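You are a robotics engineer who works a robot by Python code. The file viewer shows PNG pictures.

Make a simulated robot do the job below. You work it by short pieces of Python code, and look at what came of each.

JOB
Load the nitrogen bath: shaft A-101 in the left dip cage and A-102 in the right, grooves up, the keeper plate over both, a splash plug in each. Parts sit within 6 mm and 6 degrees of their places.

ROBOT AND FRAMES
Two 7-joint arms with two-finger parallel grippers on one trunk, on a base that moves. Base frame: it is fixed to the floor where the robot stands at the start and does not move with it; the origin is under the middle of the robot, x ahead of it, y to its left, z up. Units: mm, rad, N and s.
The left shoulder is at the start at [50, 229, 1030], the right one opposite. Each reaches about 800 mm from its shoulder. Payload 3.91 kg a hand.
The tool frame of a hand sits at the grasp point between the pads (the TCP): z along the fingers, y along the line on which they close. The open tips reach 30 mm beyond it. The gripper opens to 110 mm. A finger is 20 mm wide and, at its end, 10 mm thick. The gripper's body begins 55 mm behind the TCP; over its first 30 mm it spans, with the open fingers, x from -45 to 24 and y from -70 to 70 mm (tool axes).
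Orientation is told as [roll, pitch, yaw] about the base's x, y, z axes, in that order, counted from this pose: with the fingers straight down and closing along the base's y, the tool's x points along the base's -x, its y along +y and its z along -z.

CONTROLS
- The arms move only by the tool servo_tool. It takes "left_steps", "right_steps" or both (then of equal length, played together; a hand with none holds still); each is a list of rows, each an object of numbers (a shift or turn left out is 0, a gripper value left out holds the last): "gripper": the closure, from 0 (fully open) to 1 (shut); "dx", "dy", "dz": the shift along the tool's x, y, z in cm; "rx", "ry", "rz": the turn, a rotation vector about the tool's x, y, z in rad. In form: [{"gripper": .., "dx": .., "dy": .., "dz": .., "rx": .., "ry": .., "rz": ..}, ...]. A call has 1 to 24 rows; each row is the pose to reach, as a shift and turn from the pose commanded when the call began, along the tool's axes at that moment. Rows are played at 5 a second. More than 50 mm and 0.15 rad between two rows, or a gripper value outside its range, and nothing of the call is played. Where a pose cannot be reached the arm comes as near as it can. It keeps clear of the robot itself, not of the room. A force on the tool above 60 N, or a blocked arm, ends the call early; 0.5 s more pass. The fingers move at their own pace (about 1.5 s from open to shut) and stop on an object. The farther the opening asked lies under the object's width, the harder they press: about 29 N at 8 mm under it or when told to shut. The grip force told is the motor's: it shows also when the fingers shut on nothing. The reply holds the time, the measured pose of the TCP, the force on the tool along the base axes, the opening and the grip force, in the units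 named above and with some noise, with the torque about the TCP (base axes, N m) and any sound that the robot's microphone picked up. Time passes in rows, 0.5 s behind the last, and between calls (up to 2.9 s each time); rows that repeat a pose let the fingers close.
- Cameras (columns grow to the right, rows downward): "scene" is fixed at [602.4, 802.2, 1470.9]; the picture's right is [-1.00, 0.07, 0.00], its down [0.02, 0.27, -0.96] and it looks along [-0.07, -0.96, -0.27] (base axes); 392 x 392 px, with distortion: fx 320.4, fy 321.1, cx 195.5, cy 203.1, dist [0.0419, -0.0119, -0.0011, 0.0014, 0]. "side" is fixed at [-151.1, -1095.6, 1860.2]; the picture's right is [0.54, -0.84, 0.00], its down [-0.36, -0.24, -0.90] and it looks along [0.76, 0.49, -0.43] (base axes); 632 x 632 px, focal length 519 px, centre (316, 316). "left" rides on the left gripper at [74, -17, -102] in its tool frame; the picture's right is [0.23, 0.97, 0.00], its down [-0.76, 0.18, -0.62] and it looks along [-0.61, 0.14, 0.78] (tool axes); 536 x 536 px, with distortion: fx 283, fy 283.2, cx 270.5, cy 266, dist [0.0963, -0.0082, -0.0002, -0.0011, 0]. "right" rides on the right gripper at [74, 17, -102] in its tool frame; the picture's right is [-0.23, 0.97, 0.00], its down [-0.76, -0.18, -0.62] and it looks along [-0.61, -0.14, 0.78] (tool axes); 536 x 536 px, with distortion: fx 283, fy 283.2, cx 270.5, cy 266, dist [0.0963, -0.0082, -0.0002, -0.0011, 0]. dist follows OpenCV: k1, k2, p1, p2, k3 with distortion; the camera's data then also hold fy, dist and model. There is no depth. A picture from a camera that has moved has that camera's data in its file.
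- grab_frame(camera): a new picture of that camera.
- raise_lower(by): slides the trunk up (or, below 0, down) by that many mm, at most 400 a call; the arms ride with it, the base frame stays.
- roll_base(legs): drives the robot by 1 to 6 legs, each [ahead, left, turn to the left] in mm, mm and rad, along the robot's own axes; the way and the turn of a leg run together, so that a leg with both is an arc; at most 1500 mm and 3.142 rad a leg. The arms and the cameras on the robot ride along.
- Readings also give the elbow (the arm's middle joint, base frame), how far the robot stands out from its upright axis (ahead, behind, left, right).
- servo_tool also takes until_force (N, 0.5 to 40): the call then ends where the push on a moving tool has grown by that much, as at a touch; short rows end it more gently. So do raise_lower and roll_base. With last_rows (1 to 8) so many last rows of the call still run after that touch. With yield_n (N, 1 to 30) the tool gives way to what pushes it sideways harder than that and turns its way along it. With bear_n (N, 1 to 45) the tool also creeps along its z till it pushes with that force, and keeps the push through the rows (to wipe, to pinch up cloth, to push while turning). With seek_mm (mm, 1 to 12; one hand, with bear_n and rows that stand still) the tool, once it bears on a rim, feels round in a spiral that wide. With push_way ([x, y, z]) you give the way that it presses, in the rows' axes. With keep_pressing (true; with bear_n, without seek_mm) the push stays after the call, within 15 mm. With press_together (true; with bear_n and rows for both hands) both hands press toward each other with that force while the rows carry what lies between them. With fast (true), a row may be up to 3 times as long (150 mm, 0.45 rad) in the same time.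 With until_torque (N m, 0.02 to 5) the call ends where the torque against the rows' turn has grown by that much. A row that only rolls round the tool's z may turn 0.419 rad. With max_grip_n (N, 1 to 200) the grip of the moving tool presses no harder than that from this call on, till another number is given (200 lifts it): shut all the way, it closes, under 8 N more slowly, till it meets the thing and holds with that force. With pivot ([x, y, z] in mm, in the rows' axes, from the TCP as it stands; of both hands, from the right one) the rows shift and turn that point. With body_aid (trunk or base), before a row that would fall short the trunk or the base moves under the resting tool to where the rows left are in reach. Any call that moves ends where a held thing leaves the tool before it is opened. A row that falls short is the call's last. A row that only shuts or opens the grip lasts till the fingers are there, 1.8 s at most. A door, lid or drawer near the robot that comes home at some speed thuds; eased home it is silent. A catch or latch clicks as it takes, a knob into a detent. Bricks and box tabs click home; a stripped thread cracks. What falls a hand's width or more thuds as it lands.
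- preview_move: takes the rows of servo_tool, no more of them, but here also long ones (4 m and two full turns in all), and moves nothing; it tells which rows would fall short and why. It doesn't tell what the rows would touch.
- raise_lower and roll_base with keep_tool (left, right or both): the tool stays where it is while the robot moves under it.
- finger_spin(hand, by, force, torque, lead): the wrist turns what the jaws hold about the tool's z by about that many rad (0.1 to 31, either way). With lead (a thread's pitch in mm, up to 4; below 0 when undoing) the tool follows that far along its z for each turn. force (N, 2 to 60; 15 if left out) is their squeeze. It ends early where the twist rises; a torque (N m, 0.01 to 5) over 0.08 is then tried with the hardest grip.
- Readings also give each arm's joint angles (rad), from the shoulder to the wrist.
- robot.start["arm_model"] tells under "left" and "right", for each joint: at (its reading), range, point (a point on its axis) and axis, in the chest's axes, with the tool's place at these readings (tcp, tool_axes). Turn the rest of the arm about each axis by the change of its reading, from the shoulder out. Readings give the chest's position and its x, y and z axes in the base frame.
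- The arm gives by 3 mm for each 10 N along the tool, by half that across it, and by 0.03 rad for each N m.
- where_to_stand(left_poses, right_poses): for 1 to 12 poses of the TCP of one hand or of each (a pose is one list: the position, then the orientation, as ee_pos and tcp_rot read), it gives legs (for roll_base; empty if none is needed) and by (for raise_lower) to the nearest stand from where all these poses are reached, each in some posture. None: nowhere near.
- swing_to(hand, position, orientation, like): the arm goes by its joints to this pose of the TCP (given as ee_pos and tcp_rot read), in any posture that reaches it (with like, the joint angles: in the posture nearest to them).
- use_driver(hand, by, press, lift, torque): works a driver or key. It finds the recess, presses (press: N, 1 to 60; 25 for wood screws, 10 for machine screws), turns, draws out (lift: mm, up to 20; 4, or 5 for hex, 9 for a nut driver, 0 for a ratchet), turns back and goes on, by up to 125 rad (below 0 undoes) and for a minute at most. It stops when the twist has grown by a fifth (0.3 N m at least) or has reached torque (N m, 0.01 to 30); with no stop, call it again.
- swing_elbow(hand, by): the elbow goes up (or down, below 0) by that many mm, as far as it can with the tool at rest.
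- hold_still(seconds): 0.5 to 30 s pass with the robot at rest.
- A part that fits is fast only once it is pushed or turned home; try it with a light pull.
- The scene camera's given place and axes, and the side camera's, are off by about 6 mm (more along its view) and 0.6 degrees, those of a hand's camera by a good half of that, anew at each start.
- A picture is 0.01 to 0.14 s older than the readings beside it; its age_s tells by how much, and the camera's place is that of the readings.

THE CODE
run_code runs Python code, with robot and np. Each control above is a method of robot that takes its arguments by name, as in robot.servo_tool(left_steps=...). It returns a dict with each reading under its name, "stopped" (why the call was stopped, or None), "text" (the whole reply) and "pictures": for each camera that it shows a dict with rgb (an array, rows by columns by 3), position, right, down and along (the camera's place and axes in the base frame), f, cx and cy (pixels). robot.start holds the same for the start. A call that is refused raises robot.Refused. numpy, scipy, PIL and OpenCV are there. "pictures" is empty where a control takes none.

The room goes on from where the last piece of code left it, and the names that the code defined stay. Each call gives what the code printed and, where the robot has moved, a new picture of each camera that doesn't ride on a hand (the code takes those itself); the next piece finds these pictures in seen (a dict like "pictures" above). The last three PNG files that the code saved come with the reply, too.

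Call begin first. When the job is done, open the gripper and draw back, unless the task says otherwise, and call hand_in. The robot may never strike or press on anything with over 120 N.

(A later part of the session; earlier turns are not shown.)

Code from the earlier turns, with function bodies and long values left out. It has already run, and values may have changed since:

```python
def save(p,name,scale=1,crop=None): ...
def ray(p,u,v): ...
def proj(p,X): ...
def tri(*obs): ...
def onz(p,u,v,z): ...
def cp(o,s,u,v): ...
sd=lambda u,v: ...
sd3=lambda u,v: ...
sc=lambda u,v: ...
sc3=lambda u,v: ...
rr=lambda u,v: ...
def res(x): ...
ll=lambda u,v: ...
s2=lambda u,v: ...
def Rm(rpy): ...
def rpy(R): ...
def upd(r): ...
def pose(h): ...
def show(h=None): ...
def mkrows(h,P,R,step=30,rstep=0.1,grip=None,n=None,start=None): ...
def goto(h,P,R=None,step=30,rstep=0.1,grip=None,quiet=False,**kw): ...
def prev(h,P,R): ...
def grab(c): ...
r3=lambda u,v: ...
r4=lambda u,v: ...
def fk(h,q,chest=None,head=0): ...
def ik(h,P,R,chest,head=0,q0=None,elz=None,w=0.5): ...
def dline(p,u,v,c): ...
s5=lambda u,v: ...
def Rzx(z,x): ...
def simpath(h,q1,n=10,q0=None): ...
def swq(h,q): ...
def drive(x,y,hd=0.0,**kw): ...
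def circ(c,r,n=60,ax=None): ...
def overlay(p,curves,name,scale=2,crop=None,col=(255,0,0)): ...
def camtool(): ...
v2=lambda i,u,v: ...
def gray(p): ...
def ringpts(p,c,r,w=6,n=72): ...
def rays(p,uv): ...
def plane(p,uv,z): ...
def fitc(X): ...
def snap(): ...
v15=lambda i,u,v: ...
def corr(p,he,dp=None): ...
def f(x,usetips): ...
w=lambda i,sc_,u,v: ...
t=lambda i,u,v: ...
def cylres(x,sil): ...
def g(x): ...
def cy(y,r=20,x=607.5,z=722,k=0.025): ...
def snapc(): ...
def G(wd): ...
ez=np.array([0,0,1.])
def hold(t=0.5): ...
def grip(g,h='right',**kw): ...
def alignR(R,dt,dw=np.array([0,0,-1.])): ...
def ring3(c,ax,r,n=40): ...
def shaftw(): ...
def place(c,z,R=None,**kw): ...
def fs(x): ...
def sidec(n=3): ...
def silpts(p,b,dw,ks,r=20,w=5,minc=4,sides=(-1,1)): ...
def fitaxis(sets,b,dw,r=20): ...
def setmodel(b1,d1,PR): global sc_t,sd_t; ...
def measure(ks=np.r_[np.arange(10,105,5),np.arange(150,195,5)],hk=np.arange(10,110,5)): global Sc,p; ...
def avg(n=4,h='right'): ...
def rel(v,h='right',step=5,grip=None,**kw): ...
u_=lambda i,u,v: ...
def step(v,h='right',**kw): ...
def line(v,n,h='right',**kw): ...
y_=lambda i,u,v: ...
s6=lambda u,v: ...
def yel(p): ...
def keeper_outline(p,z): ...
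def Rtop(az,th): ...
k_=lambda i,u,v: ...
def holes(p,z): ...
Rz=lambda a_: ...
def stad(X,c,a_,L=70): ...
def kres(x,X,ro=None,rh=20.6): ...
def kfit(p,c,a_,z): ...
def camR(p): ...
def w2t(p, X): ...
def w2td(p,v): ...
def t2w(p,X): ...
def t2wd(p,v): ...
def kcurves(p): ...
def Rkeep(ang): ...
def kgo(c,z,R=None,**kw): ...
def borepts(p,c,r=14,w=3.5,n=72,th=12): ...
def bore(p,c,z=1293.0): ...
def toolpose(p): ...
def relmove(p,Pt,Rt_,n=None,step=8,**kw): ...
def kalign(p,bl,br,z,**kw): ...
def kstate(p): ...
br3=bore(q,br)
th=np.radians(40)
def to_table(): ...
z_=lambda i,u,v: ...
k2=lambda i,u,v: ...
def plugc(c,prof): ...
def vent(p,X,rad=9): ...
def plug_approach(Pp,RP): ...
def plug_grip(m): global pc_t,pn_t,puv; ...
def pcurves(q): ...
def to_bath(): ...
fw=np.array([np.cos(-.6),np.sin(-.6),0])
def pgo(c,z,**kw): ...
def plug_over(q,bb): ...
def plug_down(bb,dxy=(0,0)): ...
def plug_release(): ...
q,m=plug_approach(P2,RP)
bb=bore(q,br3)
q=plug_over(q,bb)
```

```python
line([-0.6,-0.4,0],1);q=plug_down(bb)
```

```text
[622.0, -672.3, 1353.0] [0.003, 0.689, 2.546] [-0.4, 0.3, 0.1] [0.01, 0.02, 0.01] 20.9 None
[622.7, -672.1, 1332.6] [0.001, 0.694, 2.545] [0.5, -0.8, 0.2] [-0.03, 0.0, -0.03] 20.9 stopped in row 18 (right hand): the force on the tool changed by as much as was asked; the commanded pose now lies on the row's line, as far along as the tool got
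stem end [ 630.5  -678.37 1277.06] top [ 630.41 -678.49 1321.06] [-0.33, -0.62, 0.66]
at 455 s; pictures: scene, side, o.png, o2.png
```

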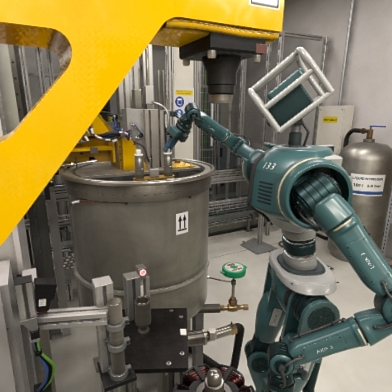

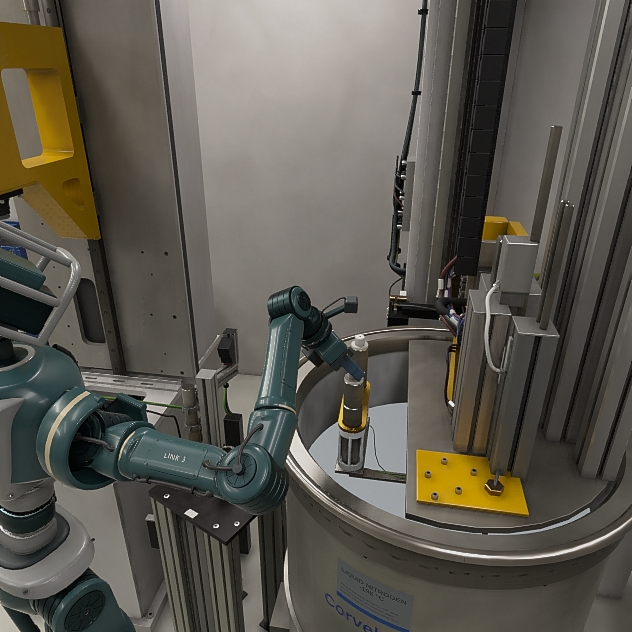

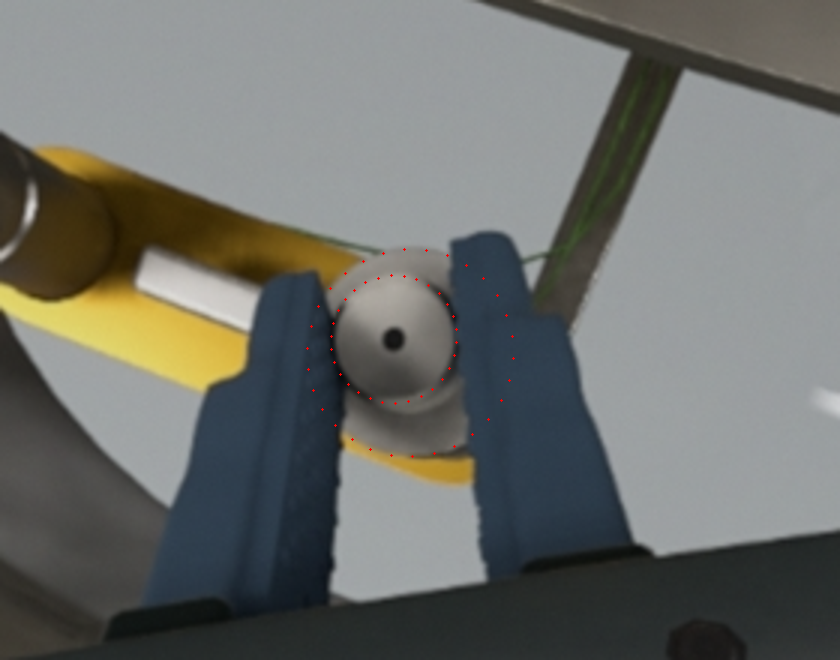

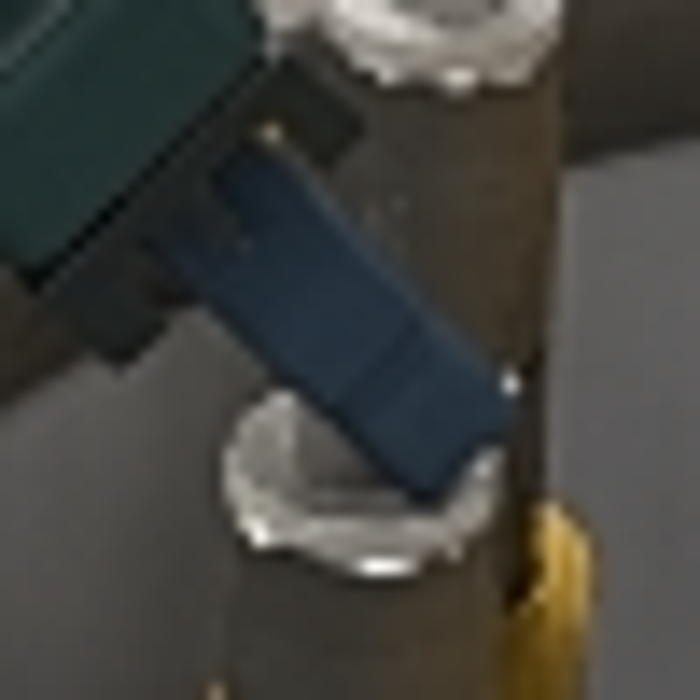

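```python
q=plug_release()
goto('right',[610,-560,1390],Rtop(-0.8,0.8),grip=0.0,quiet=True)
goto('right',[610,-480,1290],Rtop(-1.05,1.45),step=15)
q=snapc();save(q,'o.png',2.2,(0,0,536,360))
Sc=sidec();save(Sc,'o2.png',7,(315,320,395,480))
```

```text
[622.4, -671.8, 1332.6] [0.0, 0.697, 2.545] [0.9, -0.7, 6.0] [0.0, 0.05, -0.02] 20.9 None
[0.25, -1.26, 5.38]
[622.4, -672.1, 1332.6] [0.002, 0.691, 2.544] [0.3, -0.5, -0.6] [0.0, 0.02, 0.0] 20.9 None
[621.3, -671.5, 1342.4] [0.002, 0.691, 2.544] [0.4, -0.1, -0.9] [-0.02, -0.01, 0.03] 43.3 None
[599.5, -657.1, 1373.0] [0.002, 0.691, 2.546] [0.0, 0.5, -0.2] [0.0, -0.06, 0.01] 43.3 None
right pos [611.4, -481.6, 1289.3] rot [0.031, 1.455, 2.12] F [0.1, -0.4, 0.2] T [-0.01, 0.0, 0.02] w 109.9 gf 0.1 
   q [2.525, 0.503, -2.466, 2.321, -2.023, 2.018, 2.442] elbow [423.6, -533.4, 1492.8]
   stopped None base [201.9, -172.2, -0.002] chest [201.9, -169.4, 1278.1] t 466.1
at 467 s; pictures: scene, side, o.png, o2.png
```

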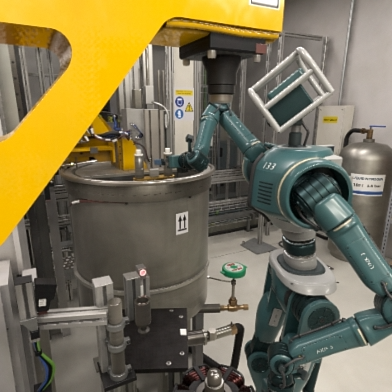

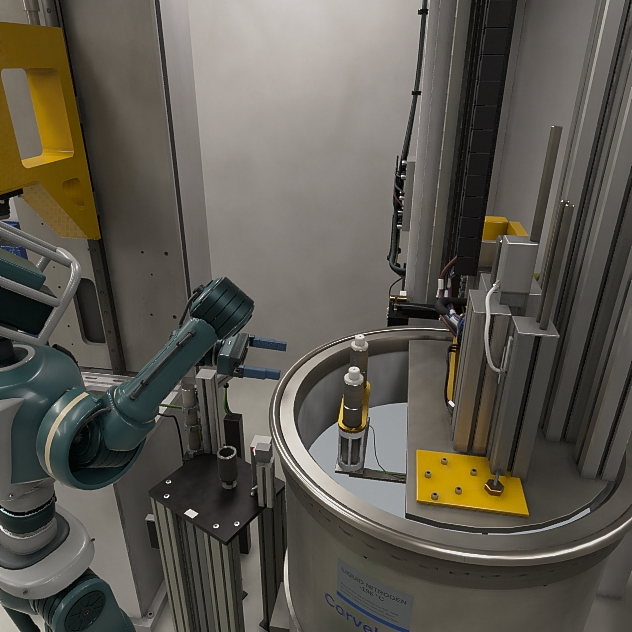

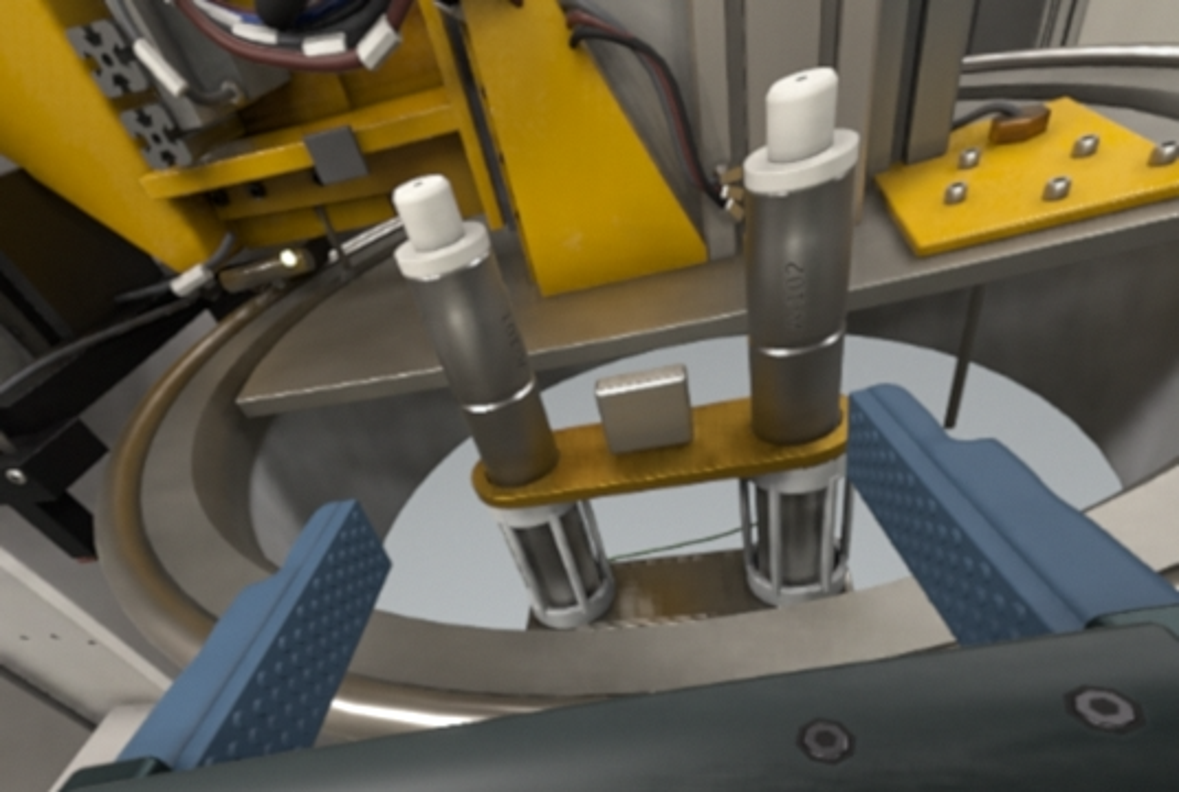

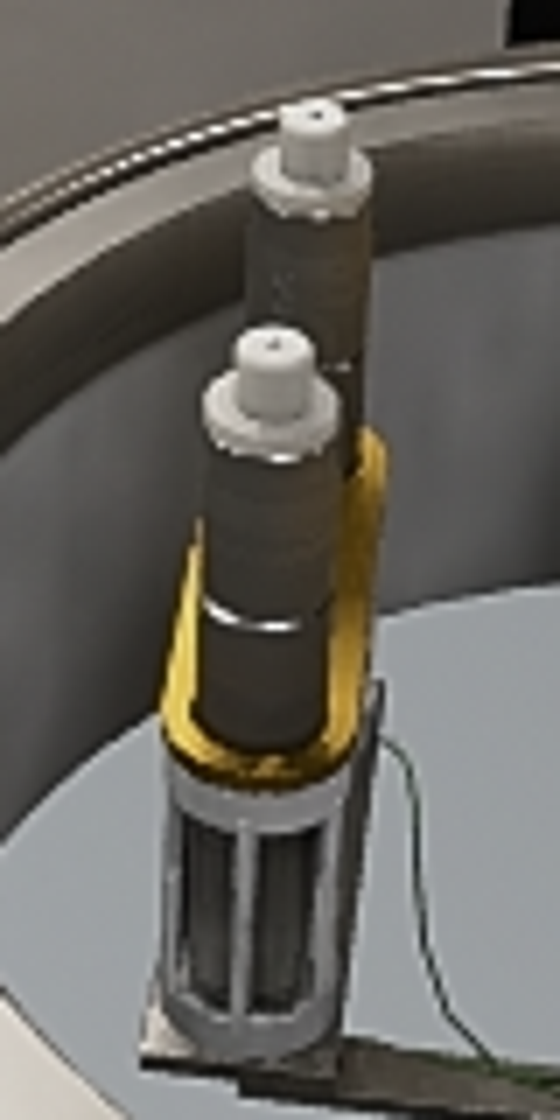

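```python
goto('right',[620,-470,1380],Rtop(-0.8,0.9),step=15,quiet=True)
drive(40,-30)
hold(3);show()
Sf=sidec();a_=Sf['rgb'][325:475,335:380];b_=Sc['rgb'][325:475,335:380];print('picture change',np.abs(a_-b_).mean())
save(Sf,'o2.png',5,(315,320,395,480))
```

```text
right pos [456.3, -329.0, 1380.1] rot [-0.01, 0.902, 2.341] F [-0.1, 0.0, -0.6] T [0.0, 0.04, 0.04] w 109.9 gf 0.2 
   q [2.747, 0.819, -2.145, 2.072, -1.649, 1.765, 1.721] elbow [183.6, -473.9, 1479.8]
   stopped None base [36.1, -28.4, 0.003] chest [37.9, -29.4, 1277.7] t 471.1
left pos [175.4, 316.3, 691.9] rot [0.122, -0.008, 0.247] F [0.3, -0.4, -0.5] T [-0.04, -0.01, -0.01] w 110.2 gf 0.0 
   q [-0.665, 0.452, -0.087, 1.768, 0.211, -1.105, 0.496] elbow [-69.4, 332.9, 1044.1]
right pos [456.2, -328.9, 1379.9] rot [-0.01, 0.902, 2.341] F [0.5, -0.3, 0.6] T [0.0, -0.02, 0.01] w 109.9 gf 0.1 
   q [2.747, 0.819, -2.145, 2.072, -1.649, 1.765, 1.721] elbow [183.6, -473.9, 1479.8]
   stopped None base [35.8, -28.2, 0.003] chest [37.8, -29.4, 1277.7] t 474.1
picture change 1.589119341563786
at 474 s; pictures: scene, side, o2.png
```

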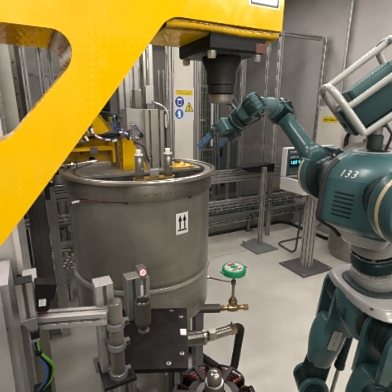

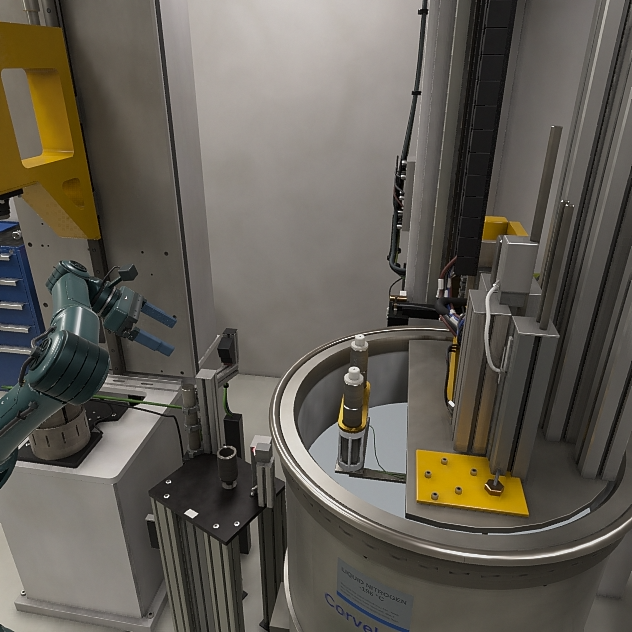

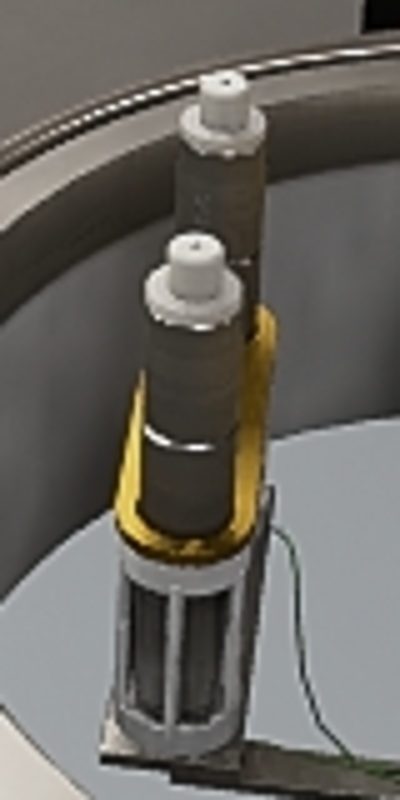

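Request:
hand_in()

```text
Handed in.
```

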